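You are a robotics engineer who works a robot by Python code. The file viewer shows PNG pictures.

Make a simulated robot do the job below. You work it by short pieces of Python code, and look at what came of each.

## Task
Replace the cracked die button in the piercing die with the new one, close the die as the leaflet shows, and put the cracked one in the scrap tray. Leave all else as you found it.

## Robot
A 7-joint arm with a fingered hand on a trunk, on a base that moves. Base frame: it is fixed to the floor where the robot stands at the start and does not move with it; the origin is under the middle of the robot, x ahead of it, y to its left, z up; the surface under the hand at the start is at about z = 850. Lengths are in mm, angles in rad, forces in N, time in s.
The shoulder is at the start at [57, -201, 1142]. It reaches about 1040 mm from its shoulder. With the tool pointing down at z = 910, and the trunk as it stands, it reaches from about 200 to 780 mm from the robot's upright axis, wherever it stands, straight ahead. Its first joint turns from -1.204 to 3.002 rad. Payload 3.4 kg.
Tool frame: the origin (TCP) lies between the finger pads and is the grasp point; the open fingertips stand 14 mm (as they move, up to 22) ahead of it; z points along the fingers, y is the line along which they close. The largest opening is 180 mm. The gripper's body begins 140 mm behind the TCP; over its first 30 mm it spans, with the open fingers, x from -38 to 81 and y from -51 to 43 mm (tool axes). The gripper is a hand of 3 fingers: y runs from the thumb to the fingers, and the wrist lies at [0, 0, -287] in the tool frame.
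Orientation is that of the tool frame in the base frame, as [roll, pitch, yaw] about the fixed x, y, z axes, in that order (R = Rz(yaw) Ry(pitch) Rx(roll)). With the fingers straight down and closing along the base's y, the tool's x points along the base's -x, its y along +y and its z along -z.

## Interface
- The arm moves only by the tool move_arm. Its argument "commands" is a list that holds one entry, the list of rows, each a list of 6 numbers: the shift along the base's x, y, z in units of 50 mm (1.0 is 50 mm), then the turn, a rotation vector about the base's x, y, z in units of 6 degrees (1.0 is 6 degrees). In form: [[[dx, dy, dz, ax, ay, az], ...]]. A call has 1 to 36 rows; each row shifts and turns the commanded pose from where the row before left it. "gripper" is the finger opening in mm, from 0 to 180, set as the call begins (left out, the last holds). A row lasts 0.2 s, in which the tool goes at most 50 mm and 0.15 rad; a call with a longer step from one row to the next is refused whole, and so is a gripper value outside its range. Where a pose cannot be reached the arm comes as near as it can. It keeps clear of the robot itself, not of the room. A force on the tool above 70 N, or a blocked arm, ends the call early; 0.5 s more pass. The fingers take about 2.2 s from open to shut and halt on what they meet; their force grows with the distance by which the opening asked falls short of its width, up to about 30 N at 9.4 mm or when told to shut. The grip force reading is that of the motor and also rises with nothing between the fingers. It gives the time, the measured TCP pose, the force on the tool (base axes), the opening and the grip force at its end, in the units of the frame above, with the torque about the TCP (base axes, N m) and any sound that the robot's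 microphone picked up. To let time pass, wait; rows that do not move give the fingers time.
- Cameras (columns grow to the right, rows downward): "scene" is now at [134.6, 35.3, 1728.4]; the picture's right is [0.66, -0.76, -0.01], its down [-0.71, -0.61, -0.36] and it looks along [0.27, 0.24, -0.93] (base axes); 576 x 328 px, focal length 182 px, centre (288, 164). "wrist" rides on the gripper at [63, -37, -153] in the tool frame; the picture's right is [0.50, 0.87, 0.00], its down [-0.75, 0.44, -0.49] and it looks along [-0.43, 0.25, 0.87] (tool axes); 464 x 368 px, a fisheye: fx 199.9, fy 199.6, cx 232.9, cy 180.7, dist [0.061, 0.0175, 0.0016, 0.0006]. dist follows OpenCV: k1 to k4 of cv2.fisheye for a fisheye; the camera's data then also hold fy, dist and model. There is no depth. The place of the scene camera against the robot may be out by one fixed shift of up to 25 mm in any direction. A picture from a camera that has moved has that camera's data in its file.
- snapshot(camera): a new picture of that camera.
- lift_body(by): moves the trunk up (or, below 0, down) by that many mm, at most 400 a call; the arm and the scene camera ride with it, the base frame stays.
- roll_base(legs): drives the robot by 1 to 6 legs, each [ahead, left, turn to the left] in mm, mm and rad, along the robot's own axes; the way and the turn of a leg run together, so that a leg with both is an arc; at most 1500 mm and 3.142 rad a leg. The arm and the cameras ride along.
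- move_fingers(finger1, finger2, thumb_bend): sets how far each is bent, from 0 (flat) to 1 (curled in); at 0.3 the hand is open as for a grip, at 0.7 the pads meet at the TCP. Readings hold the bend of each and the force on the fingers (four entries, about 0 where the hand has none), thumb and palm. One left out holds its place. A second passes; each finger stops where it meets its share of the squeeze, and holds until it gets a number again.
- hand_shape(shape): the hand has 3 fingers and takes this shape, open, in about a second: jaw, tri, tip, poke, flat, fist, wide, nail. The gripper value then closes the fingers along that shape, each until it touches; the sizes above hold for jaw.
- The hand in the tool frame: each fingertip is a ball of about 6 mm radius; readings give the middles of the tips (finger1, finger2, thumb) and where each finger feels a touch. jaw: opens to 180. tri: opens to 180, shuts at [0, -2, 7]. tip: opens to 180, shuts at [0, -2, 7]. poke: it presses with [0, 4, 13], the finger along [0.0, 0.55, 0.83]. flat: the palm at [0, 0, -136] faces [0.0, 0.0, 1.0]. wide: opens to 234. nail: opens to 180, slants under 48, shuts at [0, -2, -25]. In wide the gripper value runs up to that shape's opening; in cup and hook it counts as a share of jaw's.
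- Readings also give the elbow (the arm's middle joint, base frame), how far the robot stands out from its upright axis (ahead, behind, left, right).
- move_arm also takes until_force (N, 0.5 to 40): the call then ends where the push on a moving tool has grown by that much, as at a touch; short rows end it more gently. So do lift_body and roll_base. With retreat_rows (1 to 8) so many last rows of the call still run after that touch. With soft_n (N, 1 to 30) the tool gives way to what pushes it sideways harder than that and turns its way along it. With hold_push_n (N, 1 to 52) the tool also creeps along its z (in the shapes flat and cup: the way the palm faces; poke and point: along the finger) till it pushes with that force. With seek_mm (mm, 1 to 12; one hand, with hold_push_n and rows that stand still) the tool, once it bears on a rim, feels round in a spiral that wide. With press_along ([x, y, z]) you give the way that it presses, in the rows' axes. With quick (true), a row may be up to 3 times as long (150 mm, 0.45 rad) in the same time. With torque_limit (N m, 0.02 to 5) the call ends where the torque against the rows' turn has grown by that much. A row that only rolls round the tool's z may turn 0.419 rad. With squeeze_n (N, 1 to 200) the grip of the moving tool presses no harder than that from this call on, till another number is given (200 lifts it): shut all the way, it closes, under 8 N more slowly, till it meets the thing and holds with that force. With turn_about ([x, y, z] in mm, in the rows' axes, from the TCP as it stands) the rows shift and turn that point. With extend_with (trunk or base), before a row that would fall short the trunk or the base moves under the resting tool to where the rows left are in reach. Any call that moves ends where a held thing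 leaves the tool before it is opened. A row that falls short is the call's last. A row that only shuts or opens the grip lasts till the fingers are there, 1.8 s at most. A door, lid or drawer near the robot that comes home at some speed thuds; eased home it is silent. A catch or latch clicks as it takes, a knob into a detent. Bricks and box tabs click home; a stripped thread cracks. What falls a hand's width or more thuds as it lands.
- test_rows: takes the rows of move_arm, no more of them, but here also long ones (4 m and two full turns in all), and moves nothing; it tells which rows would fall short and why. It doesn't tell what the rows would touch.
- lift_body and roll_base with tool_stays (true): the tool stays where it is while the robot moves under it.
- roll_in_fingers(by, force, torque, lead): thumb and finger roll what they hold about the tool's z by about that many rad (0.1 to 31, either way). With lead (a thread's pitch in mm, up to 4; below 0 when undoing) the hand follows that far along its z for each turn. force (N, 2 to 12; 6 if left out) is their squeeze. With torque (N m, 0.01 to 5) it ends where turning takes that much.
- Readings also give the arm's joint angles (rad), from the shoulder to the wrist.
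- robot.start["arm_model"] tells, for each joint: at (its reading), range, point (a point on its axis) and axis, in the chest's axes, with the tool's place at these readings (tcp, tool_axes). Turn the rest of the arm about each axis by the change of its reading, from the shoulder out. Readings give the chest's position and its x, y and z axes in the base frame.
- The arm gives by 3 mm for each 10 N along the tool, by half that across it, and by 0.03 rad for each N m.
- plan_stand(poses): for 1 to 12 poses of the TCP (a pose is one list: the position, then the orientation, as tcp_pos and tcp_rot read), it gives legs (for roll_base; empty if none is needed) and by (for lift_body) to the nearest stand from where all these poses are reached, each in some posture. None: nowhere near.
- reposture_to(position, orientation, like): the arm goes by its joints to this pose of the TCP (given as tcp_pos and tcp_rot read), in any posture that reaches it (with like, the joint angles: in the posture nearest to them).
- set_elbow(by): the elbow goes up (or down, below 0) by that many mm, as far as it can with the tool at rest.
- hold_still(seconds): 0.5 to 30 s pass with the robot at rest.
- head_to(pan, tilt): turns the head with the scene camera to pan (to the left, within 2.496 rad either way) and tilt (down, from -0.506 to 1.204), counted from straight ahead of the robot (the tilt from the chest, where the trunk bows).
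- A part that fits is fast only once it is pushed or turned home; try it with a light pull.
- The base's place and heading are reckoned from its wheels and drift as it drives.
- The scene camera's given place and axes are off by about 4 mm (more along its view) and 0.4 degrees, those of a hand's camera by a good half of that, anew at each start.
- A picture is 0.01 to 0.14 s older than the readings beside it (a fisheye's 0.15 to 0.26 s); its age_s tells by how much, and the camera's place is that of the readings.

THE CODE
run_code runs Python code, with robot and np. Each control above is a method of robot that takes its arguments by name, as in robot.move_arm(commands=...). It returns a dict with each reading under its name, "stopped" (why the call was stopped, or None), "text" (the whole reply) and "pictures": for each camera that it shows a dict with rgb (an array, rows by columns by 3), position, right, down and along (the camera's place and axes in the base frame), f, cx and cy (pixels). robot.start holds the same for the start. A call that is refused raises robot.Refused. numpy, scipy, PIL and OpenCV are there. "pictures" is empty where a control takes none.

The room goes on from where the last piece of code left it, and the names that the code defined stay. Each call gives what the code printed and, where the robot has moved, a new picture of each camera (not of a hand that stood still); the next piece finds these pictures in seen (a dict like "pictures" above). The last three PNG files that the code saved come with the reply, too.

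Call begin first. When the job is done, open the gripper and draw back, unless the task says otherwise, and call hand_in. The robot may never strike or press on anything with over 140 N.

Request:
begin()

```text
The code runs in /workdir/runs/start0.
time: 0.0
tcp_pos: [371.3, -172.3, 1021.2]
tcp_rot: [-3.141, 0.001, -3.14]
force: [0.4, -0.5, -0.3]
torque: [0.02, 0.0, 0.0]
gripper_width: 179.8
grip_force: 0.0
shape: jaw
bend: [0.3, 0.3, 0.3]
finger forces: [0.1, 0.0, 0.1, 0.1, 0.1, 0.0]
fingertips: [[83.5, 48.2, 8.0], [-83.8, 47.2, 6.8], [-0.2, -96.2, 6.8]]
joint angles: [1.672, 0.894, -1.035, 2.142, -1.288, 2.012, 2.876]
elbow: [317.9, -483.7, 1151.3]
trunk travel left (down, up): [-250.0, 292.0]
robot x, y, heading: [1.4, 3.6, -0.001]
stands out: [485.0, 256.0, 238.0, 569.0]
chest position: [41.5, -5.3, 1144.0]
chest axes: [[0.9919, 0.0006, -0.1268], [0.0, 1.0, 0.0044], [0.1268, -0.0043, 0.9919]]
head pan, tilt: [0.714, 1.201]
at 0 s; pictures: scene, wrist
```

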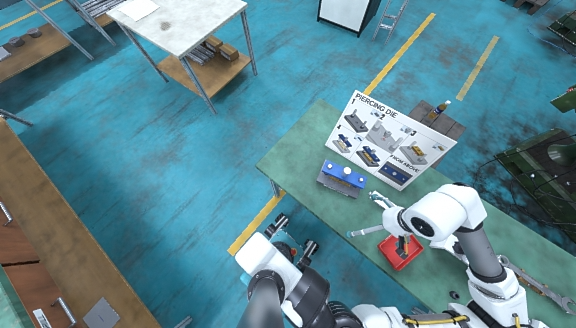

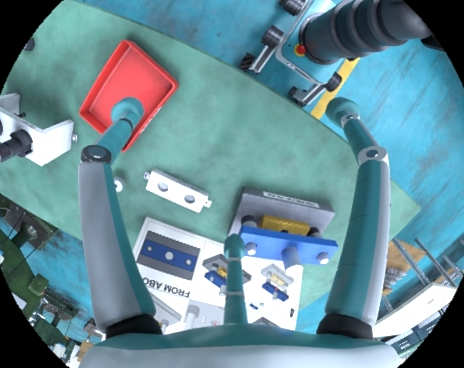

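```python
from PIL import Image
import cv2
print(robot.start.keys())
for k,v in robot.start.items():
    if k not in('pictures','text'): print(k,v)
for c,p in robot.start['pictures'].items():
    print(c,{k:v for k,v in p.items() if k!='rgb'})
def up(rgb,name,s=3,box=None):
    im=Image.fromarray(rgb)
    if box: im=im.crop(box)
    im=im.resize((int(im.width*s),int(im.height*s)),Image.BICUBIC); im.save(name)
up(robot.start['pictures']['scene']['rgb'],'a.png',5,(290,70,520,300))
up(robot.start['pictures']['wrist']['rgb'],'b.png',3)
```

```text
dict_keys(['stopped', 'text', 'time', 'tcp_pos', 'tcp_rot', 'force', 'torque', 'gripper_width', 'grip_force', 'shape', 'bend', 'finger forces', 'fingertips', 'joint angles', 'elbow', 'trunk travel left (down, up)', 'robot x, y, heading', 'stands out', 'chest position', 'chest axes', 'head pan, tilt', 'pictures', 'arm_model'])
stopped None
time 0.0
tcp_pos [371.3, -172.3, 1021.2]
tcp_rot [-3.141, 0.001, -3.14]
force [0.4, -0.5, -0.3]
torque [0.02, 0.0, 0.0]
gripper_width 179.8
grip_force 0.0
shape jaw
bend [0.3, 0.3, 0.3]
finger forces [0.1, 0.0, 0.1, 0.1, 0.1, 0.0]
fingertips [[83.5, 48.2, 8.0], [-83.8, 47.2, 6.8], [-0.2, -96.2, 6.8]]
joint angles [1.672, 0.894, -1.035, 2.142, -1.288, 2.012, 2.876]
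elbow [317.9, -483.7, 1151.3]
trunk travel left (down, up) [-250.0, 292.0]
robot x, y, heading [1.4, 3.6, -0.001]
stands out [485.0, 256.0, 238.0, 569.0]
chest position [41.5, -5.3, 1144.0]
chest axes [[0.9919, 0.0006, -0.1268], [0.0, 1.0, 0.0044], [0.1268, -0.0043, 0.9919]]
head pan, tilt [0.714, 1.201]
arm_model {'at': [1.67133, 0.89413, -1.03463, 2.14187, -1.28893, 2.01184, 2.8763], 'range': [[-1.15192, 2.96706], [-0.40143, 2.56563], [-2.56563, 2.56563], [0.03491, 2.51327], [-2.86234, 2.86234], [-2.00713, 2.00713], [-3.00197, 3.00197]], 'point': [[16.2, -121.0, 0.8], [16.1, -196.0, 1.1], [88.0, -286.0, 9.0], [275.3, -478.7, 45.8], [323.3, -390.8, 108.5], [303.4, -161.8, 208.0], [310.5, -162.2, 153.5]], 'axis': [[-0.0006, -1.0, 0.0043], [0.1035, -0.0044, -0.9946], [0.6224, -0.7798, 0.0682], [-0.4853, -0.316, 0.8152], [0.1803, 0.8762, 0.447], [-0.9568, 0.2616, -0.1269], [0.1293, -0.008, -0.9916]], 'slides': [False, False, False, False, False, False, False], 'tcp': [340.5, -164.1, -76.8], 'tool_axes': [[-0.9916, -0.0005, -0.1293], [0.0005, 1.0, -0.008], [0.1293, -0.008, -0.9916]]}
scene {'position': array([ 134.6,   35.3, 1728.4]), 'right': array([ 0.655 , -0.7556, -0.0054]), 'down': array([-0.7054, -0.6089, -0.3627]), 'along': array([ 0.2708,  0.2414, -0.9319]), 'f': 182.4, 'cx': 288.0, 'cy': 164.0, 'age_s': 0.091}
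wrist {'position': array([ 309.5, -211.9, 1173.5]), 'right': array([-4.998e-01,  8.662e-01,  3.000e-04]), 'down': array([0.7547, 0.4352, 0.4911]), 'along': array([ 0.4251,  0.2457, -0.8712]), 'f': 199.9, 'cx': 232.9, 'cy': 180.7, 'fy': 199.6, 'dist': array([0.061 , 0.0175, 0.0016, 0.0006]), 'model': 'fisheye', 'age_s': 0.252}
at 0 s; pictures: a.png, b.png
```

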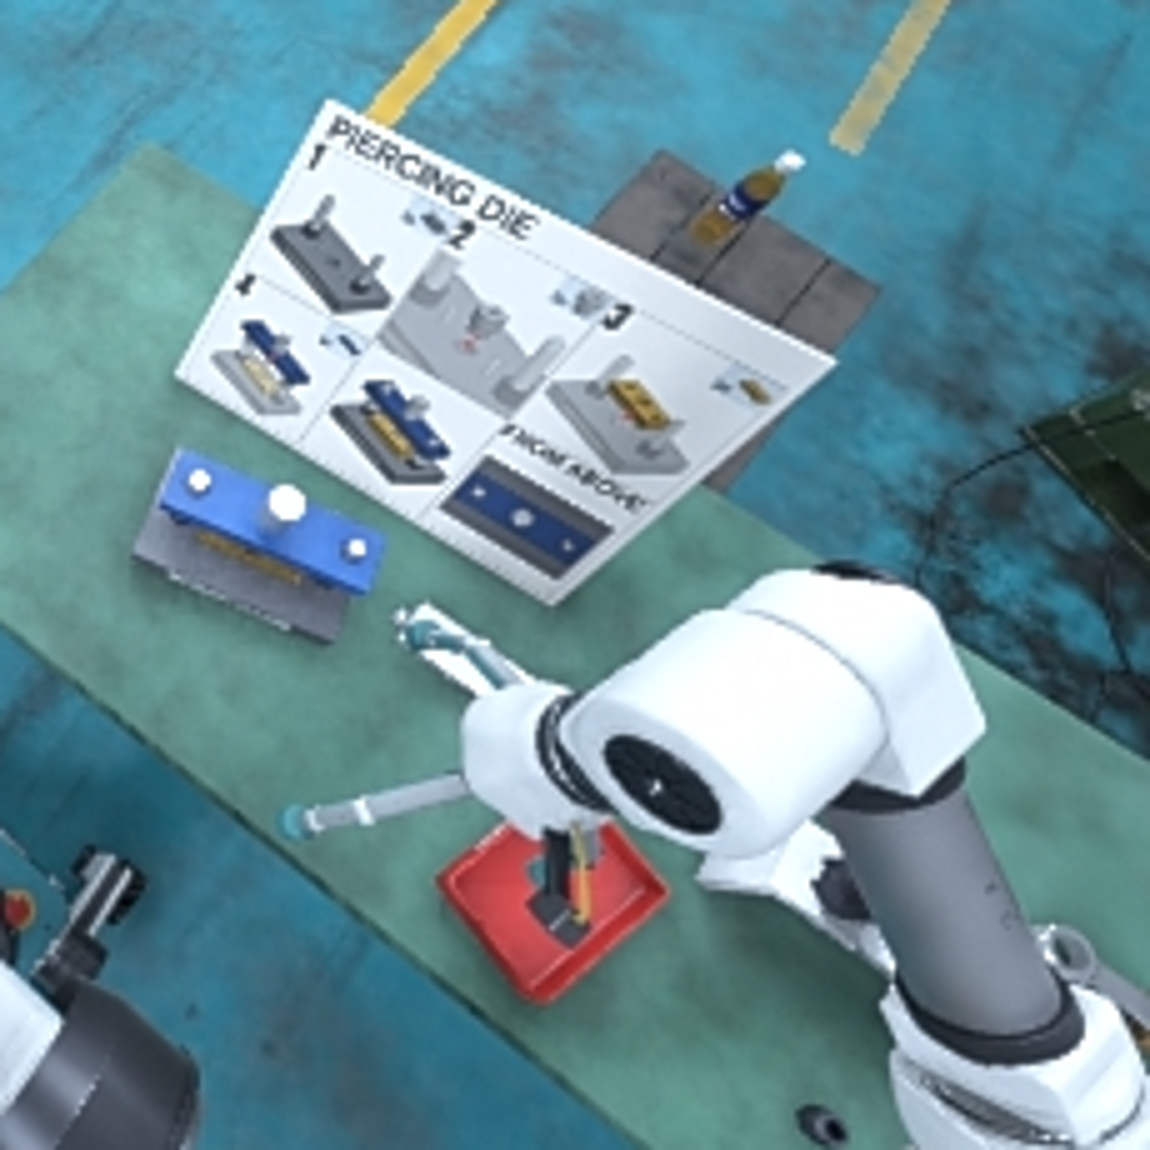

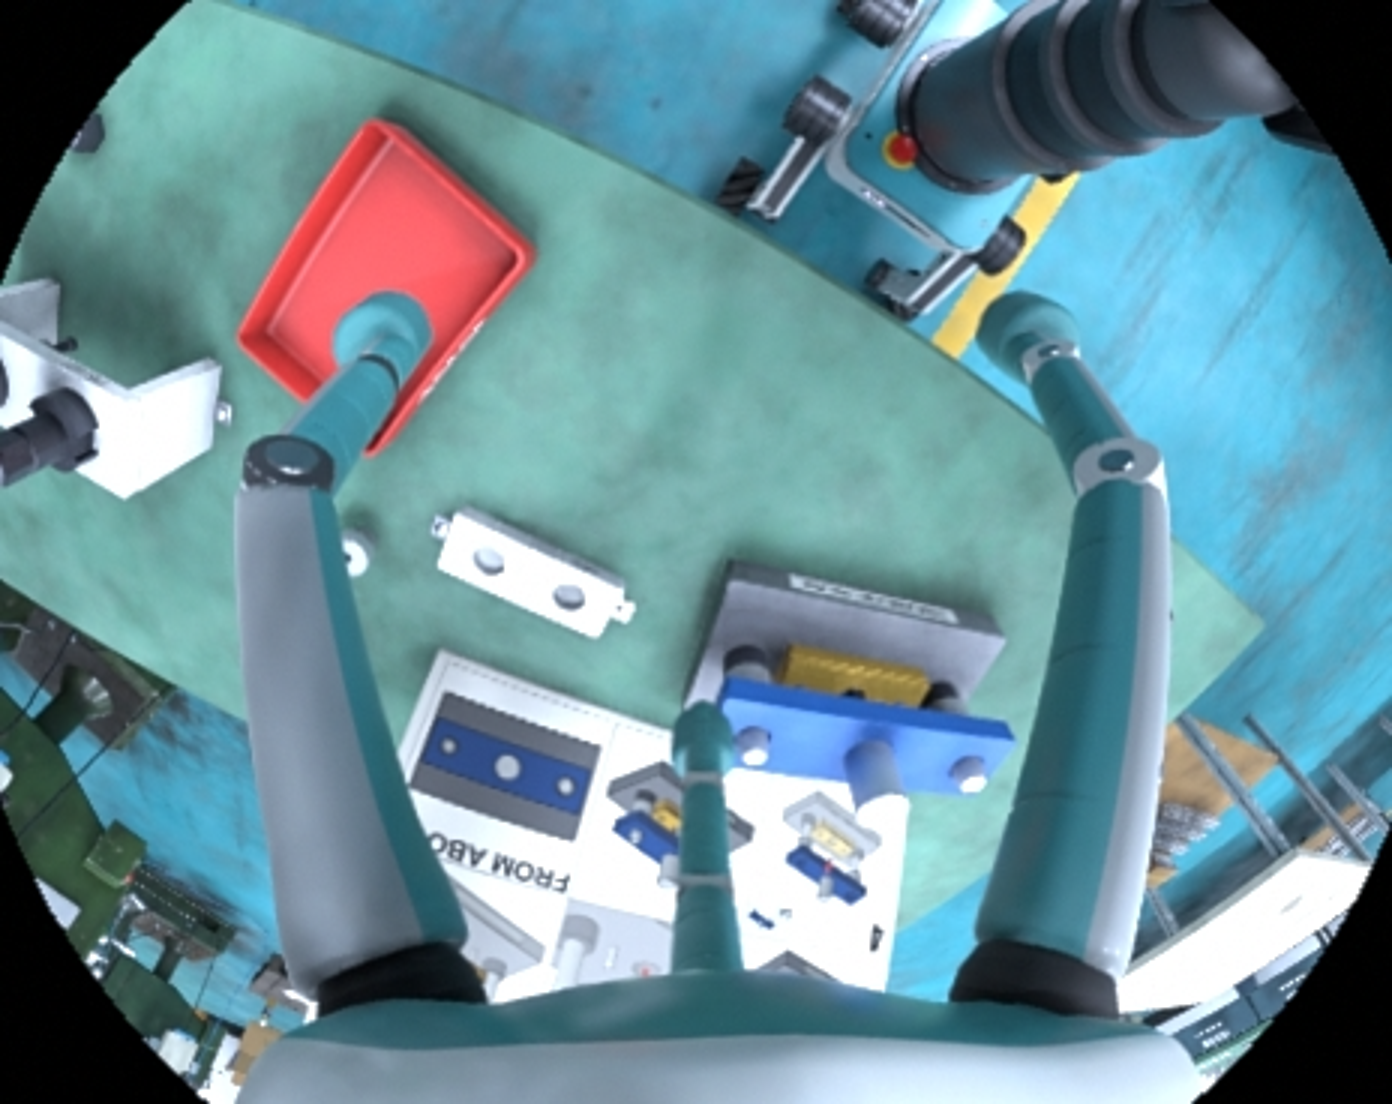

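```python
from scipy.spatial.transform import Rotation as Rot
np.set_printoptions(precision=2,suppress=True)
def ray(p,u,v):
    if p.get('model')=='fisheye':
        x=(u-p['cx'])/p['f']; y=(v-p['cy'])/p['fy']; td=np.hypot(x,y); k=p['dist']; th=td
        for _ in range(20):
            f=th*(1+k[0]*th**2+k[1]*th**4+k[2]*th**6+k[3]*th**8)-td
            df=1+3*k[0]*th**2+5*k[1]*th**4+7*k[2]*th**6+9*k[3]*th**8
            th-=f/df
        s=np.sin(th)/max(td,1e-9)
        d=np.array(p['right'])*x*s+np.array(p['down'])*y*s+np.array(p['along'])*np.cos(th)
    else:
        d=np.array(p['right'])*(u-p['cx'])/p['f']+np.array(p['down'])*(v-p['cy'])/p['f']+np.array(p['along'])
    return d/np.linalg.norm(d)
def onz(p,u,v,z):
    d=ray(p,u,v); o=np.array(p['position']); return o+d*(z-o[2])/d[2]
def proj(p,X):
    X=np.asarray(X,float)-p['position']
    x=X@p['right'];y=X@p['down'];z=X@p['along']
    if p.get('model')=='fisheye':
        r=np.hypot(x,y); th=np.arctan2(r,z);k=p['dist']
        td=th*(1+k[0]*th**2+k[1]*th**4+k[2]*th**6+k[3]*th**8)
        s=td/np.maximum(r,1e-9)
        return np.stack([p['cx']+p['f']*x*s,p['cy']+p['fy']*y*s],-1)
    return np.stack([p['cx']+p['f']*x/z,p['cy']+p['f']*y/z],-1)
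def tri(obs):
    A=np.zeros((3,3));b=np.zeros(3)
    for p,u,v in obs:
        d=ray(p,u,v);M=np.eye(3)-np.outer(d,d);A+=M;b+=M@p['position']
    X=np.linalg.solve(A,b)
    return X,[np.round(proj(p,X)-[u,v],1).tolist() for p,u,v in obs]
def ortho(p,z,x0,x1,y0,y1,s=4,name=None,grid=20):
    # picture: up = +x, left = +y
    xs=np.arange(x1,x0,-1/s); ys=np.arange(y1,y0,-1/s)
    Y,X=np.meshgrid(ys,xs); P=np.stack([X,Y,np.full_like(X,z)],-1)
    uv=proj(p,P).astype(np.float32)
    im=cv2.remap(np.ascontiguousarray(p['rgb']),uv[...,0],uv[...,1],cv2.INTER_CUBIC)
    if grid:
        for x in np.arange(np.ceil(x0/grid)*grid,x1,grid):
            r=int((x1-x)*s); cv2.line(im,(0,r),(8,r),(255,0,255),1); cv2.putText(im,str(int(x)),(10,r+4),0,0.4,(255,0,255),1)
            for y in np.arange(np.ceil(y0/grid)*grid,y1,grid):
                cv2.circle(im,(int((y1-y)*s),r),1,(255,0,255),-1)
        for y in np.arange(np.ceil(y0/grid)*grid,y1,grid):
            c=int((y1-y)*s); cv2.line(im,(c,0),(c,8),(255,0,255),1); cv2.putText(im,str(int(y)),(c-12,20),0,0.4,(255,0,255),1)
    if name: Image.fromarray(im).save(name)
    return im
def virt(p,target,fov=40,n=900,name=None,upv=(0,0,1)):
    a=np.array(target,float)-p['position'];a/=np.linalg.norm(a)
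    r=np.cross(a,upv);r/=np.linalg.norm(r);d=np.cross(a,r)
    f=n/2/np.tan(np.radians(fov/2))
    U,V=np.meshgrid(np.arange(n)-n/2,np.arange(n)-n/2)
    P=p['position']+100*(a+U[...,None]/f*r+V[...,None]/f*d)
    uv=proj(p,P).astype(np.float32)
    im=cv2.remap(np.ascontiguousarray(p['rgb']),uv[...,0],uv[...,1],cv2.INTER_CUBIC)
    if name: Image.fromarray(im).save(name)
    return dict(rgb=im,position=p['position'],right=r,down=d,along=a,f=f,cx=n/2,cy=n/2)
S0=robot.start['pictures']['scene'];W0=robot.start['pictures']['wrist']
ortho(W0,850,150,750,-500,300,1.5,'a.png',50)
ortho(S0,850,150,750,-500,300,1.5,'b.png',50)
def s5(u,v): return (S0,290+(u+.5)/5-.5,70+(v+.5)/5-.5)
def w3(u,v): return (W0,(u+.5)/3-.5,(v+.5)/3-.5)
print('pin R',tri([s5(356,548),w3(755,752)]))
print('pin L',tri([s5(198,482),w3(968,778)]))
print('shank',tri([s5(287,502),w3(882,800)]))
print('base FR',tri([s5(333,640),w3(733,580)]))
print('leaf BR',tri([s5(553,604),w3(442,650)]))
print('tray',tri([s5(437,877),w3(535,255)]),tri([s5(540,1003),w3(378,120)]),tri([s5(668,890),w3(240,338)]))
```

```text
pin R (array([518.15, -54.84, 949.51]), [[0.2, -0.1], [0.5, -0.4]])
pin L (array([482.  ,  88.25, 943.95]), [[0.5, -0.4], [1.1, -1.3]])
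shank (array([501.32,  17.1 , 972.3 ]), [[-0.1, 0.1], [-0.3, 0.3]])
base FR (array([466.88, -96.52, 871.48]), [[0.3, -0.2], [0.7, -0.8]])
leaf BR (array([ 642.71, -240.92,  848.96]), [[-0.3, -0.0], [-0.5, 0.1]])
tray (array([ 358.95, -282.62,  849.2 ]), [[-0.0, -0.6], [-0.1, -1.5]]) (array([ 334.68, -411.88,  819.47]), [[-0.6, -0.2], [-1.4, -0.1]]) (array([ 480.31, -438.35,  852.29]), [[-0.2, -0.5], [-0.5, -1.1]])
at 0 s; pictures: a.png, b.png
```

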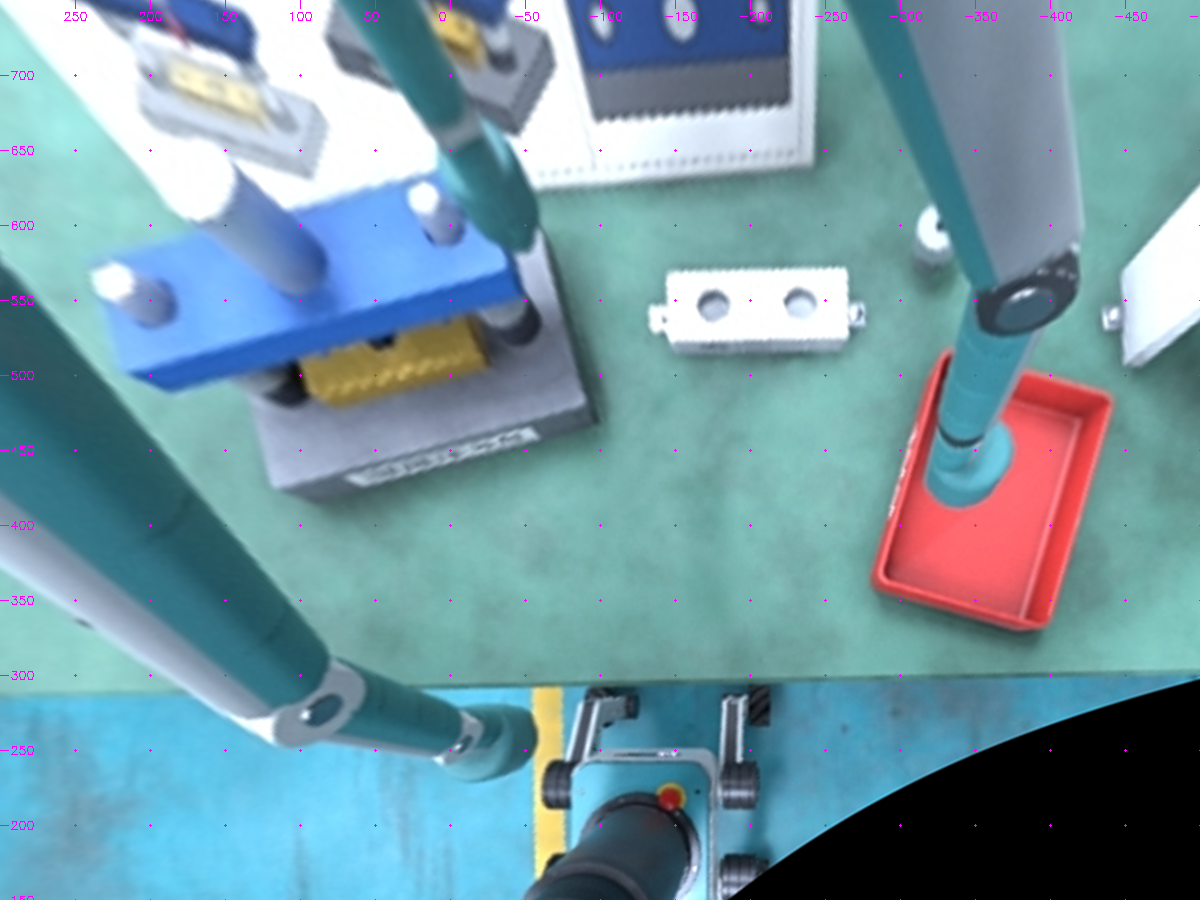

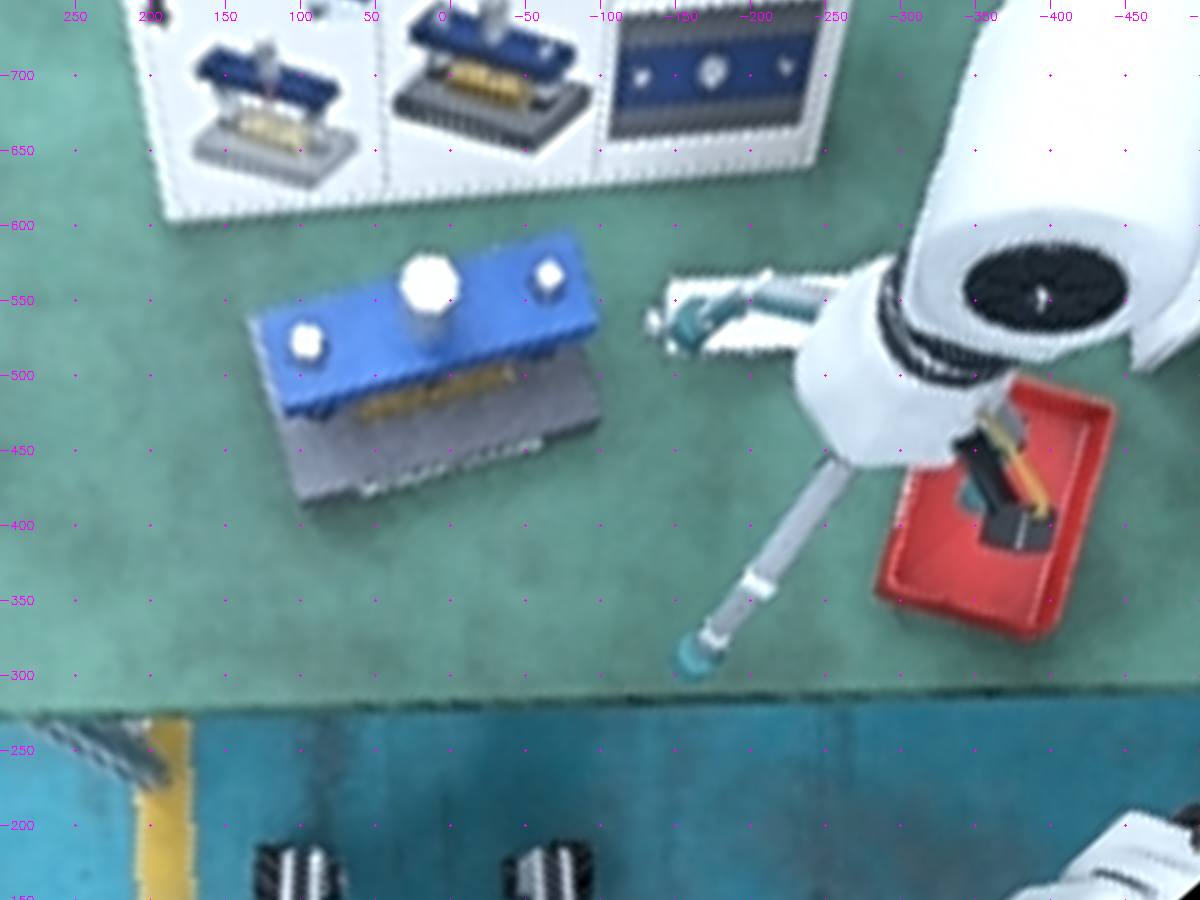

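```python
last=dict(robot.start)
LOG=[]
def upd(r,show=True):
    global last
    last=r
    if show: print('t',r['time'],'pos',r['tcp_pos'],'rot',r['tcp_rot'],'F',r['force'],'T',r['torque'],'w',r['gripper_width'],'gf',r['grip_force'],'stop',r['stopped'])
    return r
def curR(): return Rot.from_euler('xyz',last['tcp_rot'])
def curP(): return np.array(last['tcp_pos'],float)
def Rdown(yaw_deg=0):
    return Rot.from_euler('z',yaw_deg,degrees=True)*Rot.from_matrix(np.diag([-1.,1,-1]))
def rows_to(pos=None,R=None,step=30,astep=0.1,p0=None,R0=None):
    p0=curP() if p0 is None else np.array(p0,float); R0=curR() if R0 is None else R0
    d=np.zeros(3) if pos is None else np.array(pos,float)-p0
    rv=np.zeros(3) if R is None else (R*R0.inv()).as_rotvec()
    n=int(max(1,np.ceil(np.linalg.norm(d)/step),np.ceil(np.linalg.norm(rv)/astep)))
    return [list(map(float,np.r_[d/n/50,np.degrees(rv)/n/6]))]*n
def goto(pos=None,R=None,step=30,astep=0.1,show=True,**kw):
    rows=rows_to(pos,R,step,astep)
    while rows:
        r=robot.move_arm(commands=[rows[:36]],**kw); rows=rows[36:]
        upd(r,show and (not rows or r['stopped']))
        if r['stopped']: print(r['text']); break
    return r
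def test(pos=None,R=None,**k):
    r=robot.test_rows(commands=[rows_to(pos,R,45,0.14,**k)]); print(r['text']); return r
CAMP=np.array([63,-37,-153.])
Rg=Rot.from_euler('y',-25,degrees=True)*Rdown(-30)
print(Rg.apply([-0.43,0.25,0.87]), Rg.apply(CAMP))
test([500,-30,1130],Rg)
```

```text
[ 0.82  0.   -0.58] [-130.88   -0.54  107.79]
would fall short: row 5 (row 5: joint 1, 7 at its end (1 is at the shoulder); short by 22.0 mm and 0.087 rad; another posture of the arm reaches the last pose; with extend_with the robot looks for a place from which the rows are in reach)
fingertips at the last pose, as now bent (base frame): [[459.0, 54.0, 1105.0], [589.0, -29.0, 1165.0], [459.0, -112.0, 1105.0]]
at 0 s; pictures: scene, wrist
```

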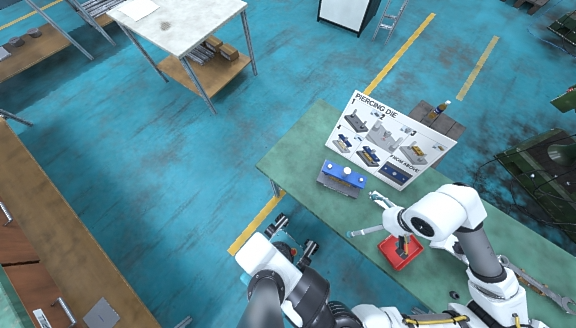

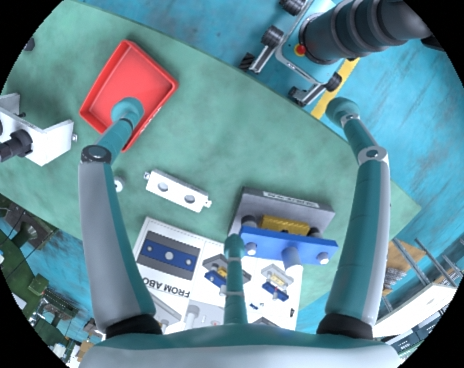

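```python
AM=robot.start['arm_model']
q0=np.array(AM['at']);QR=np.array(AM['range']);PT=np.array(AM['point']);AX=np.array(AM['axis']);AX/=np.linalg.norm(AX,axis=1)[:,None]
def fk(q,cp=None,ca=None,allp=False):
    cp=np.array(last['chest position']) if cp is None else cp
    ca=np.array(last['chest axes']).T if ca is None else ca
    R=np.eye(3);t=np.zeros(3);pts=[]
    for i in range(7):
        pts.append(cp+ca@(R@PT[i]+t))
        Ri=Rot.from_rotvec(AX[i]*(q[i]-q0[i])).as_matrix()
        t=t+R@(PT[i]-Ri@PT[i]);R=R@Ri
    p=R@np.array(AM['tcp'])+t; Rt=R@np.array(AM['tool_axes']).T
    if allp: return cp+ca@p,ca@Rt,np.array(pts)
    return cp+ca@p,ca@Rt
print(fk(q0,allp=True))
from scipy.optimize import least_squares
def ik(pos,R,qi,cp=None,ca=None,w=0.02):
    Rm=R.as_matrix();mid=QR.mean(1);hw=(QR[:,1]-QR[:,0])/2
    def f(q):
        p,Rt=fk(q,cp,ca)
        return np.r_[(p-pos)/10,Rot.from_matrix(Rt@Rm.T).as_rotvec()*30,((q-mid)/hw)**3*w*10]
    s=least_squares(f,np.clip(qi,QR[:,0]+1e-3,QR[:,1]-1e-3),bounds=(QR[:,0],QR[:,1]),max_nfev=60)
    return s.x,np.linalg.norm(s.fun[:6]),np.min(np.minimum(s.x-QR[:,0],QR[:,1]-s.x))
for dz in (0,150,280):
  for yaw in (-90,-45,0,45,90,135,180):
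    q,e,m=ik(np.array([500,15,950]),Rdown(yaw),q0,np.array(last['chest position'])+[0,0,dz])
    print(dz,yaw,q,round(e,2),round(m,2))
```

```text
(array([ 369.5 , -168.87, 1023.92]), array([[-1., -0.,  0.],
       [-0.,  1., -0.],
       [-0., -0., -1.]]), array([[  57.67, -126.29, 1142.21],
       [  57.61, -201.3 , 1142.19],
       [ 129.93, -291.29, 1140.51],
       [ 320.38, -484.03, 1152.41],
       [ 375.94, -396.37, 1208.91],
       [ 368.82, -167.81, 1311.13],
       [ 368.95, -167.97, 1256.17]]))
0 -90 [ 2.36  0.36 -2.57  1.51 -0.32  1.05  3.  ] 20.31 0.0
0 -45 [ 2.57  0.14 -2.57  1.7  -0.5   0.98  3.  ] 2.5 0.0
0 0 [ 2.14  0.4  -1.92  1.66 -1.17  1.38  2.73] 0.0 0.27
0 45 [ 2.06  0.41 -1.8   1.66 -1.25  1.47  1.98] 0.0 0.54
0 90 [ 2.04  0.42 -1.78  1.66 -1.26  1.48  1.19] 0.0 0.53
0 135 [ 2.04  0.42 -1.78  1.66 -1.26  1.48  0.41] 0.0 0.53
0 180 [ 2.04  0.42 -1.78  1.66 -1.26  1.48 -0.38] 0.0 0.53
150 -90 [ 2.04  0.43 -2.57  1.54 -0.37  0.74  3.  ] 19.21 0.0
150 -45 [ 0.87  0.25 -0.62  1.67 -2.37  2.01  3.  ] 7.87 0.0
150 0 [ 1.76  0.41 -1.8   1.67 -1.53  1.36  2.82] 0.0 0.18
150 45 [ 1.75  0.41 -1.78  1.67 -1.54  1.38  2.04] 0.0 0.63
150 90 [ 1.75  0.41 -1.78  1.67 -1.54  1.38  1.25] 0.0 0.63
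150 135 [ 1.75  0.41 -1.78  1.67 -1.54  1.38  0.47] 0.0 0.63
150 180 [ 1.75  0.41 -1.78  1.67 -1.54  1.38 -0.32] 0.0 0.63
280 -90 [ 1.77  0.42 -2.57  1.46 -0.39  0.51  3.  ] 17.2 0.0
280 -45 [ 0.64  0.13 -0.57  1.67 -2.72  2.01  3.  ] 0.97 0.0
280 0 [ 1.37  0.4  -1.6   1.57 -1.88  1.41  2.76] 0.0 0.24
280 45 [ 1.46  0.39 -1.74  1.56 -1.79  1.32  2.  ] 0.0 0.69
280 90 [ 1.48  0.39 -1.76  1.56 -1.78  1.31  1.22] 0.0 0.7
280 135 [ 1.48  0.39 -1.76  1.56 -1.78  1.3   0.44] 0.0 0.7
280 180 [ 1.48  0.39 -1.76  1.56 -1.78  1.3  -0.35] 0.0 0.7
at 0 s; pictures: none, as the robot has not moved
```

```python
for z in (850,950,1000,1050,1100):
    a=onz(*s5(330,100),z);b=onz(*s5(836,360),z);print(z,a,b,np.linalg.norm(a-b))
print(onz(*s5(176,374),850),onz(*s5(553,604),850))
upd(robot.lift_body(by=130))
r=upd(robot.head_to(pan=-0.25,tilt=1.0))
print(r['joint angles'],r['chest position'],r['chest axes'])
```

```text
850 [1030.13  269.7   850.  ] [1083.12 -341.79  850.  ] 613.784547866029
950 [928.18 243.01 950.  ] [ 975.14 -298.86  950.  ] 543.909257808421
1000 [ 877.2   229.67 1000.  ] [ 921.15 -277.4  1000.  ] 508.9716127796169
1050 [ 826.23  216.33 1050.  ] [ 867.16 -255.93 1050.  ] 474.0339677508129
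1100 [ 775.25  202.99 1100.  ] [ 813.16 -234.47 1100.  ] 439.0963227220089
[604.99 186.99 850.  ] [ 642.95 -241.75  850.  ]
t 2.3 pos [372.4, -173.5, 1150.7] rot [-3.14, 0.001, -3.14] F [0.5, 0.0, 0.3] T [0.0, -0.01, 0.04] w 179.8 gf 0.0 stop None
t 4.0 pos [372.0, -174.3, 1150.4] rot [-3.14, 0.003, -3.14] F [0.1, 1.4, 0.4] T [0.0, -0.02, 0.01] w 179.8 gf 0.1 stop None
[1.564, 0.876, -1.056, 2.059, -1.347, 2.014, 2.798] [10.8, -6.0, 1274.3] [[0.9997, 0.0001, -0.0241], [0.0, 1.0, 0.0044], [0.0241, -0.0044, 0.9997]]
at 4 s; pictures: scene, wrist
```

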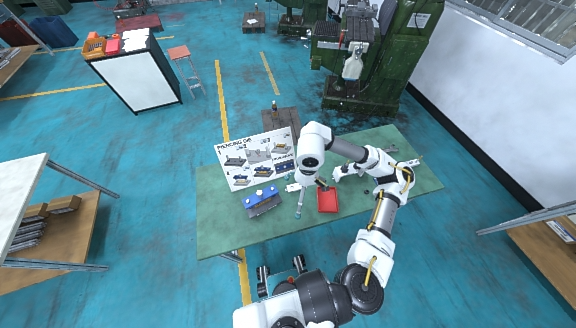

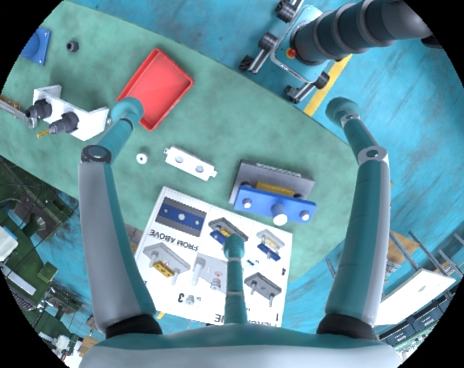

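```python
CAX=np.array([-0.43,0.25,0.87]);CAX/=np.linalg.norm(CAX)
def campose(C,T,yaw):
    a=np.array(T,float)-C;a/=np.linalg.norm(a)
    R0=Rdown(yaw);a0=R0.apply(CAX);v=np.cross(a0,a);ang=np.arctan2(np.linalg.norm(v),a0@a)
    R=Rot.from_rotvec(v/np.linalg.norm(v)*ang)*R0
    return np.array(C,float)-R.apply(CAMP),R
LB0=np.array([605,187,850.]);LB1=np.array([643,-242,850.]);LT0=np.array([763,200,1112.])
lu=(LB1-LB0);lu/=np.linalg.norm(lu);lv=LT0-LB0;lv-=lu*(lv@lu);lv/=np.linalg.norm(lv);ln=np.cross(lu,lv);print(ln)
T=LB0+lu*215+lv*190
for yaw in (0,15,30):
    p,R=campose(T+ln*280,T,yaw);print(p,R.apply([0,0,1]),ik(p,R,np.array(last['joint angles'])))
    test(p,R)
```

```text
[-0.85 -0.08  0.52]
[ 621.59  -31.09 1059.75] [ 0.51 -0.11 -0.85] (array([ 1.68,  0.46, -1.52,  1.7 , -2.03,  1.58,  2.99]), np.float64(0.002399161227279827), np.float64(0.014173638764917396))
every row is in reach
fingertips at the last pose, as now bent (base frame): [[564.0, 31.0, 1011.0], [703.0, 4.0, 1098.0], [605.0, -123.0, 1056.0]]
[ 622.3   -33.35 1060.59] [ 0.54 -0.2  -0.82] (array([ 1.78,  0.4 , -1.66,  1.69, -2.01,  1.58,  2.91]), np.float64(0.002155627814680928), np.float64(0.09650280985201176))
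every row is in reach
fingertips at the last pose, as now bent (base frame): [[561.0, 13.0, 1003.0], [699.0, 16.0, 1094.0], [616.0, -127.0, 1074.0]]
[ 623.25  -35.42 1061.86] [ 0.58 -0.28 -0.76] (array([ 1.85,  0.33, -1.77,  1.69, -2.02,  1.6 ,  2.81]), np.float64(0.001944658360113728), np.float64(0.1874114306254504))
every row is in reach
fingertips at the last pose, as now bent (base frame): [[558.0, -7.0, 997.0], [694.0, 27.0, 1087.0], [627.0, -125.0, 1092.0]]
at 4 s; pictures: scene, wrist
```

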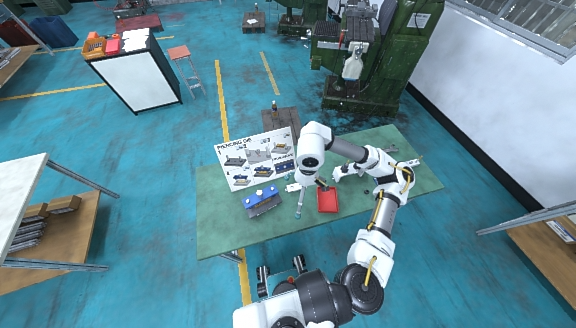

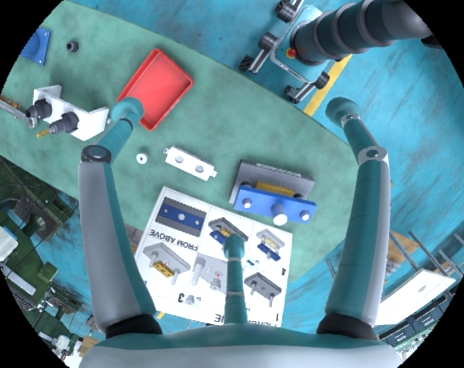

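```python
T=LB0+lu*215+lv*225
p,R=campose(T+ln*280,T,15)
r=goto(p,R,step=25,astep=0.06)
def snap(c='wrist'):
    return robot.snapshot(camera=c)['pictures'][c]
def leaf(p,name,s=3,u0=-10,u1=440,v0=-10,v1=320):
    U,V=np.meshgrid(np.arange(u0,u1,1/s),np.arange(v1,v0,-1/s))
    P=LB0+U[...,None]*lu+V[...,None]*lv
    uv=proj(p,P).astype(np.float32)
    im=cv2.remap(np.ascontiguousarray(p['rgb']),uv[...,0],uv[...,1],cv2.INTER_CUBIC);Image.fromarray(im).save(name)
robot.hold_still(seconds=0.5)
W1=snap();leaf(W1,'a.png')
```

```text
t 7.8 pos [638.0, -28.6, 1094.4] rot [-2.929, 0.577, -3.119] F [0.9, -0.2, 0.7] T [0.01, 0.02, -0.02] w 179.8 gf 0.0 stop None
at 8 s; pictures: scene, wrist, a.png
```

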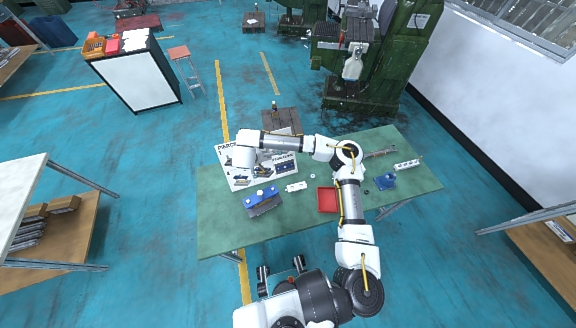

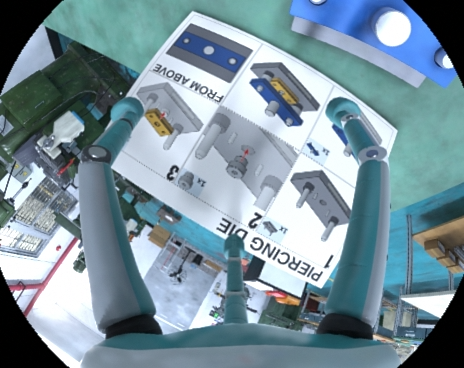

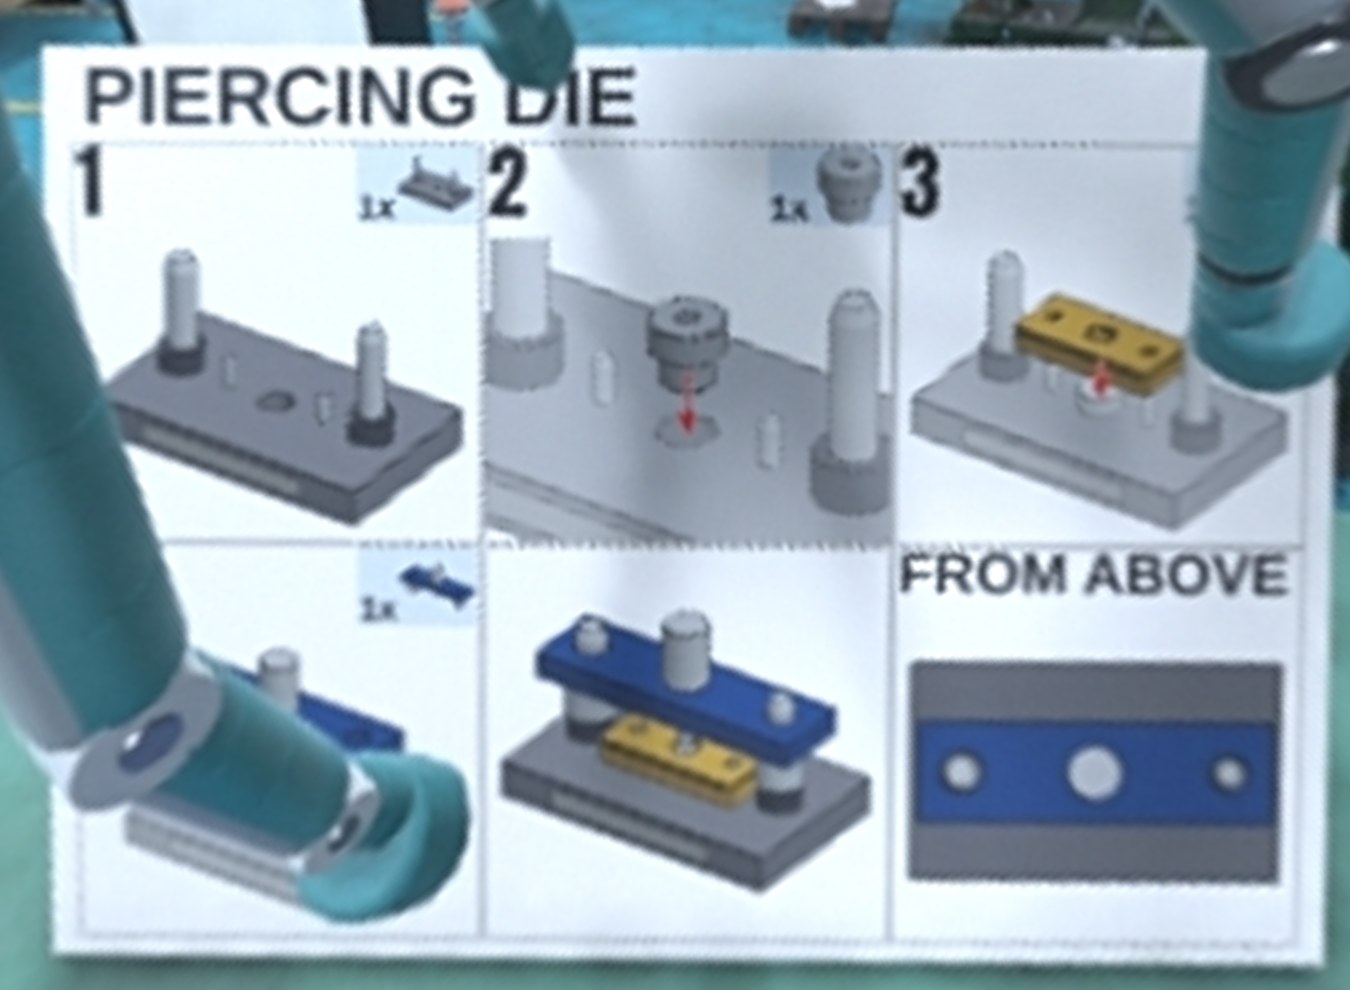

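```python
T=LB0+lu*320+lv*215
p,R=campose(T+ln*265,T,10)
r=goto(p,R,step=25,astep=0.06);robot.hold_still(seconds=0.5)
W2=snap();leaf(W2,'a.png',5,200,440,0,300)
T=LB0+lu*100+lv*215
p,R=campose(T+ln*275,T,10)
test(p,R)
r=goto(p,R,step=25,astep=0.06);robot.hold_still(seconds=0.5)
W3=snap();leaf(W3,'b.png',5,0,280,0,300)
```

```text
t 9.9 pos [656.9, -134.5, 1073.2] rot [-2.998, 0.579, 3.085] F [-0.8, 0.6, 0.5] T [0.0, 0.02, 0.01] w 179.8 gf 0.0 stop None
every row is in reach
fingertips at the last pose, as now bent (base frame): [[570.0, 132.0, 1021.0], [709.0, 125.0, 1111.0], [621.0, -13.0, 1084.0]]
t 12.8 pos [630.9, 81.8, 1076.8] rot [-2.991, 0.574, 3.089] F [0.1, -0.6, 0.6] T [0.02, -0.01, 0.01] w 179.8 gf 0.0 stop None
at 13 s; pictures: scene, wrist, a.png, b.png
```

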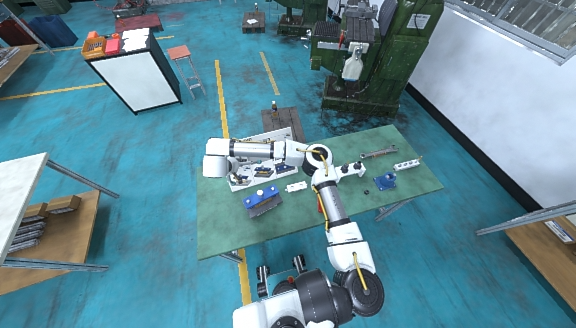

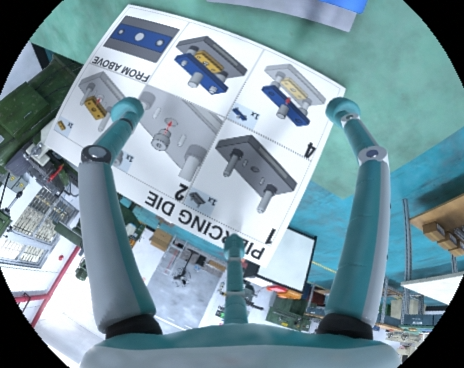

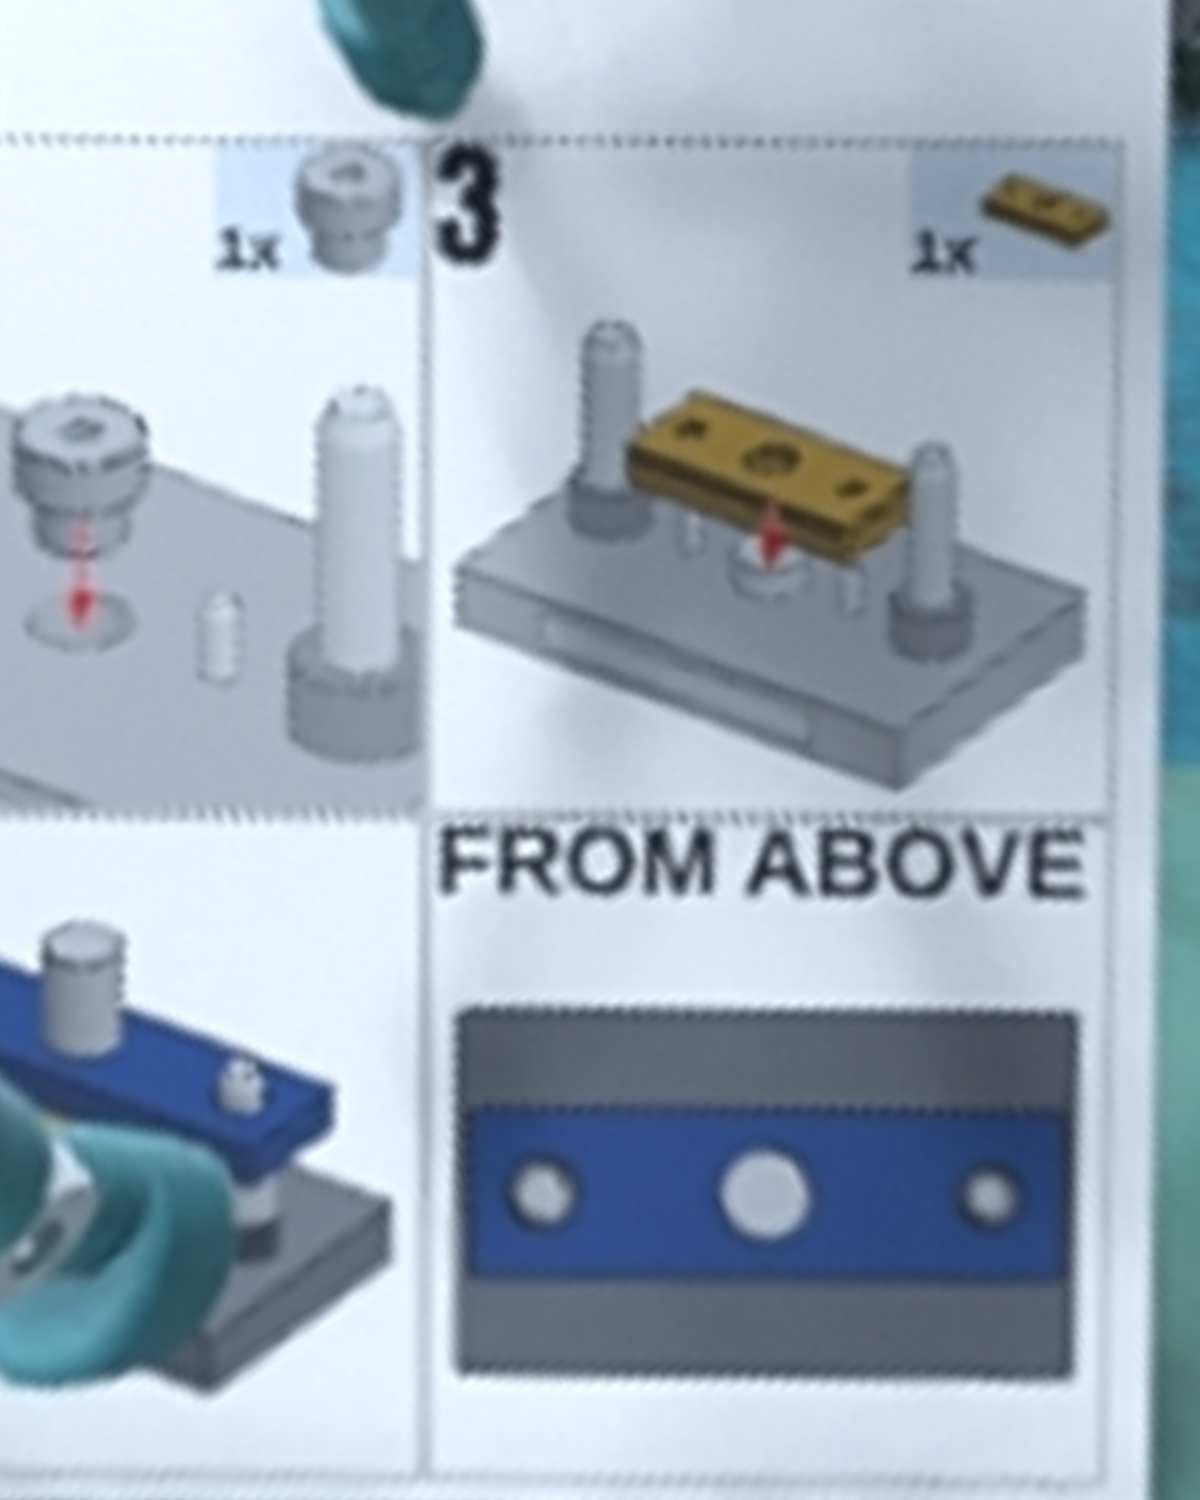

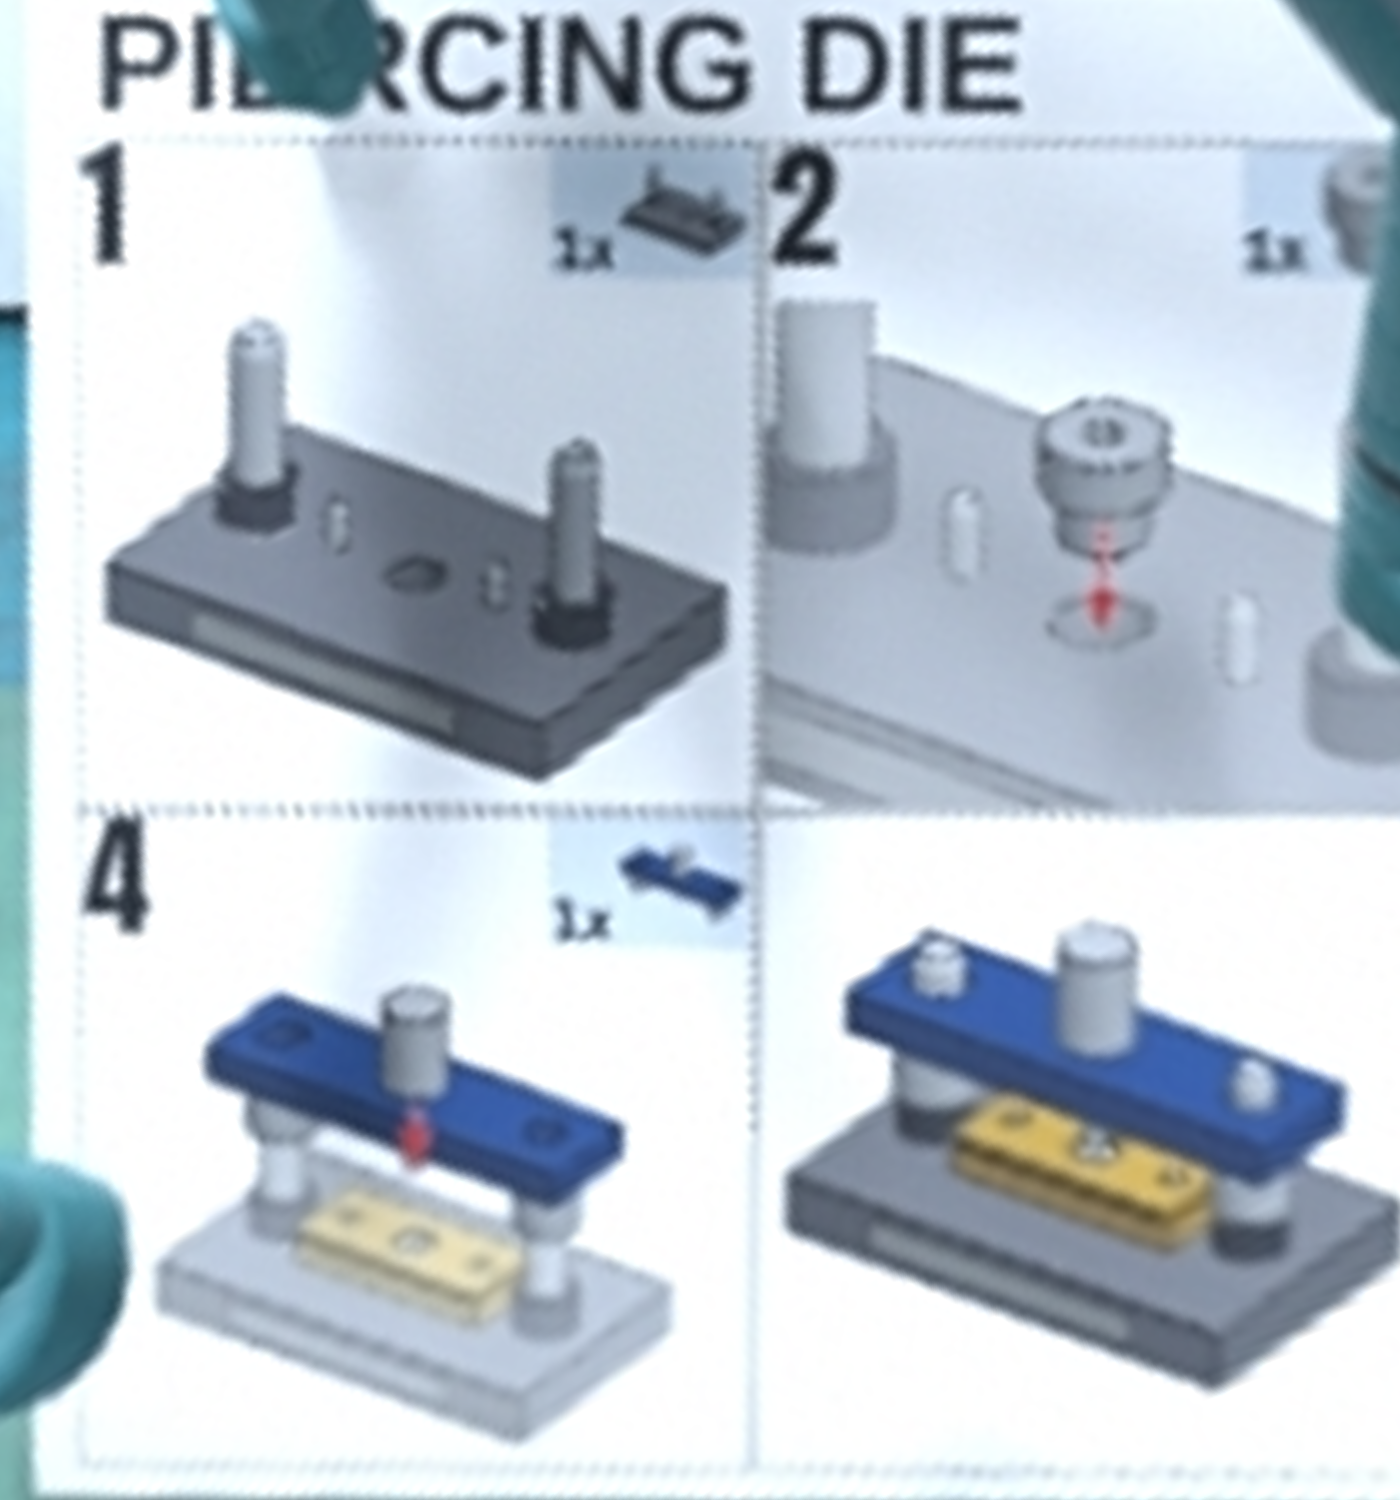

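```python
goto([520,60,1090],Rdown(14),step=25,astep=0.06)
V={}
def view(key,pos,yaw=None,R=None,**k):
    goto(pos,Rdown(yaw) if R is None else R,step=30,astep=0.1,**k);upd(robot.hold_still(seconds=0.5),False)
    p=snap();p['tcp']=curP();p['R']=curR();p['q']=last['joint angles'];V[key]=p;return p
view('d1',[480,15,1020],14)
view('d2',[480,15,1020],104)
view('d3',[490,15,1020],194)
print([V[k]['q'] for k in V])
D=np.array([500,16,910.])
for k,n in zip(('d1','d2','d3'),'abc'):
    V[k+'v']=virt(V[k],D,60,1000,n+'.png',upv=(1,0,0))
```

```text
t 17.1 pos [520.2, 61.7, 1089.4] rot [-3.14, -0.002, -2.895] F [-0.3, -0.2, 0.0] T [-0.03, -0.01, 0.04] w 179.8 gf 0.0 stop None
t 18.8 pos [481.5, 13.3, 1021.9] rot [3.141, 0.0, -2.896] F [-0.7, 0.1, 0.5] T [-0.02, 0.0, -0.01] w 179.8 gf 0.0 stop None
t 23.1 pos [477.3, 14.9, 1020.5] rot [3.139, 0.006, -1.331] F [-0.5, 0.2, 0.0] T [0.01, -0.02, 0.0] w 179.8 gf 0.2 stop None
t 27.3 pos [489.9, 14.8, 1021.6] rot [-3.136, -0.007, 0.247] F [-0.1, -0.4, -0.6] T [-0.02, -0.02, 0.01] w 179.8 gf 0.1 stop None
[[1.595, 0.414, -1.461, 1.648, -1.566, 1.681, 2.56], [1.583, 0.417, -1.449, 1.656, -1.569, 1.686, 1.002], [1.581, 0.414, -1.445, 1.627, -1.585, 1.684, -0.606]]
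at 28 s; pictures: scene, wrist, a.png, b.png, c.png
```

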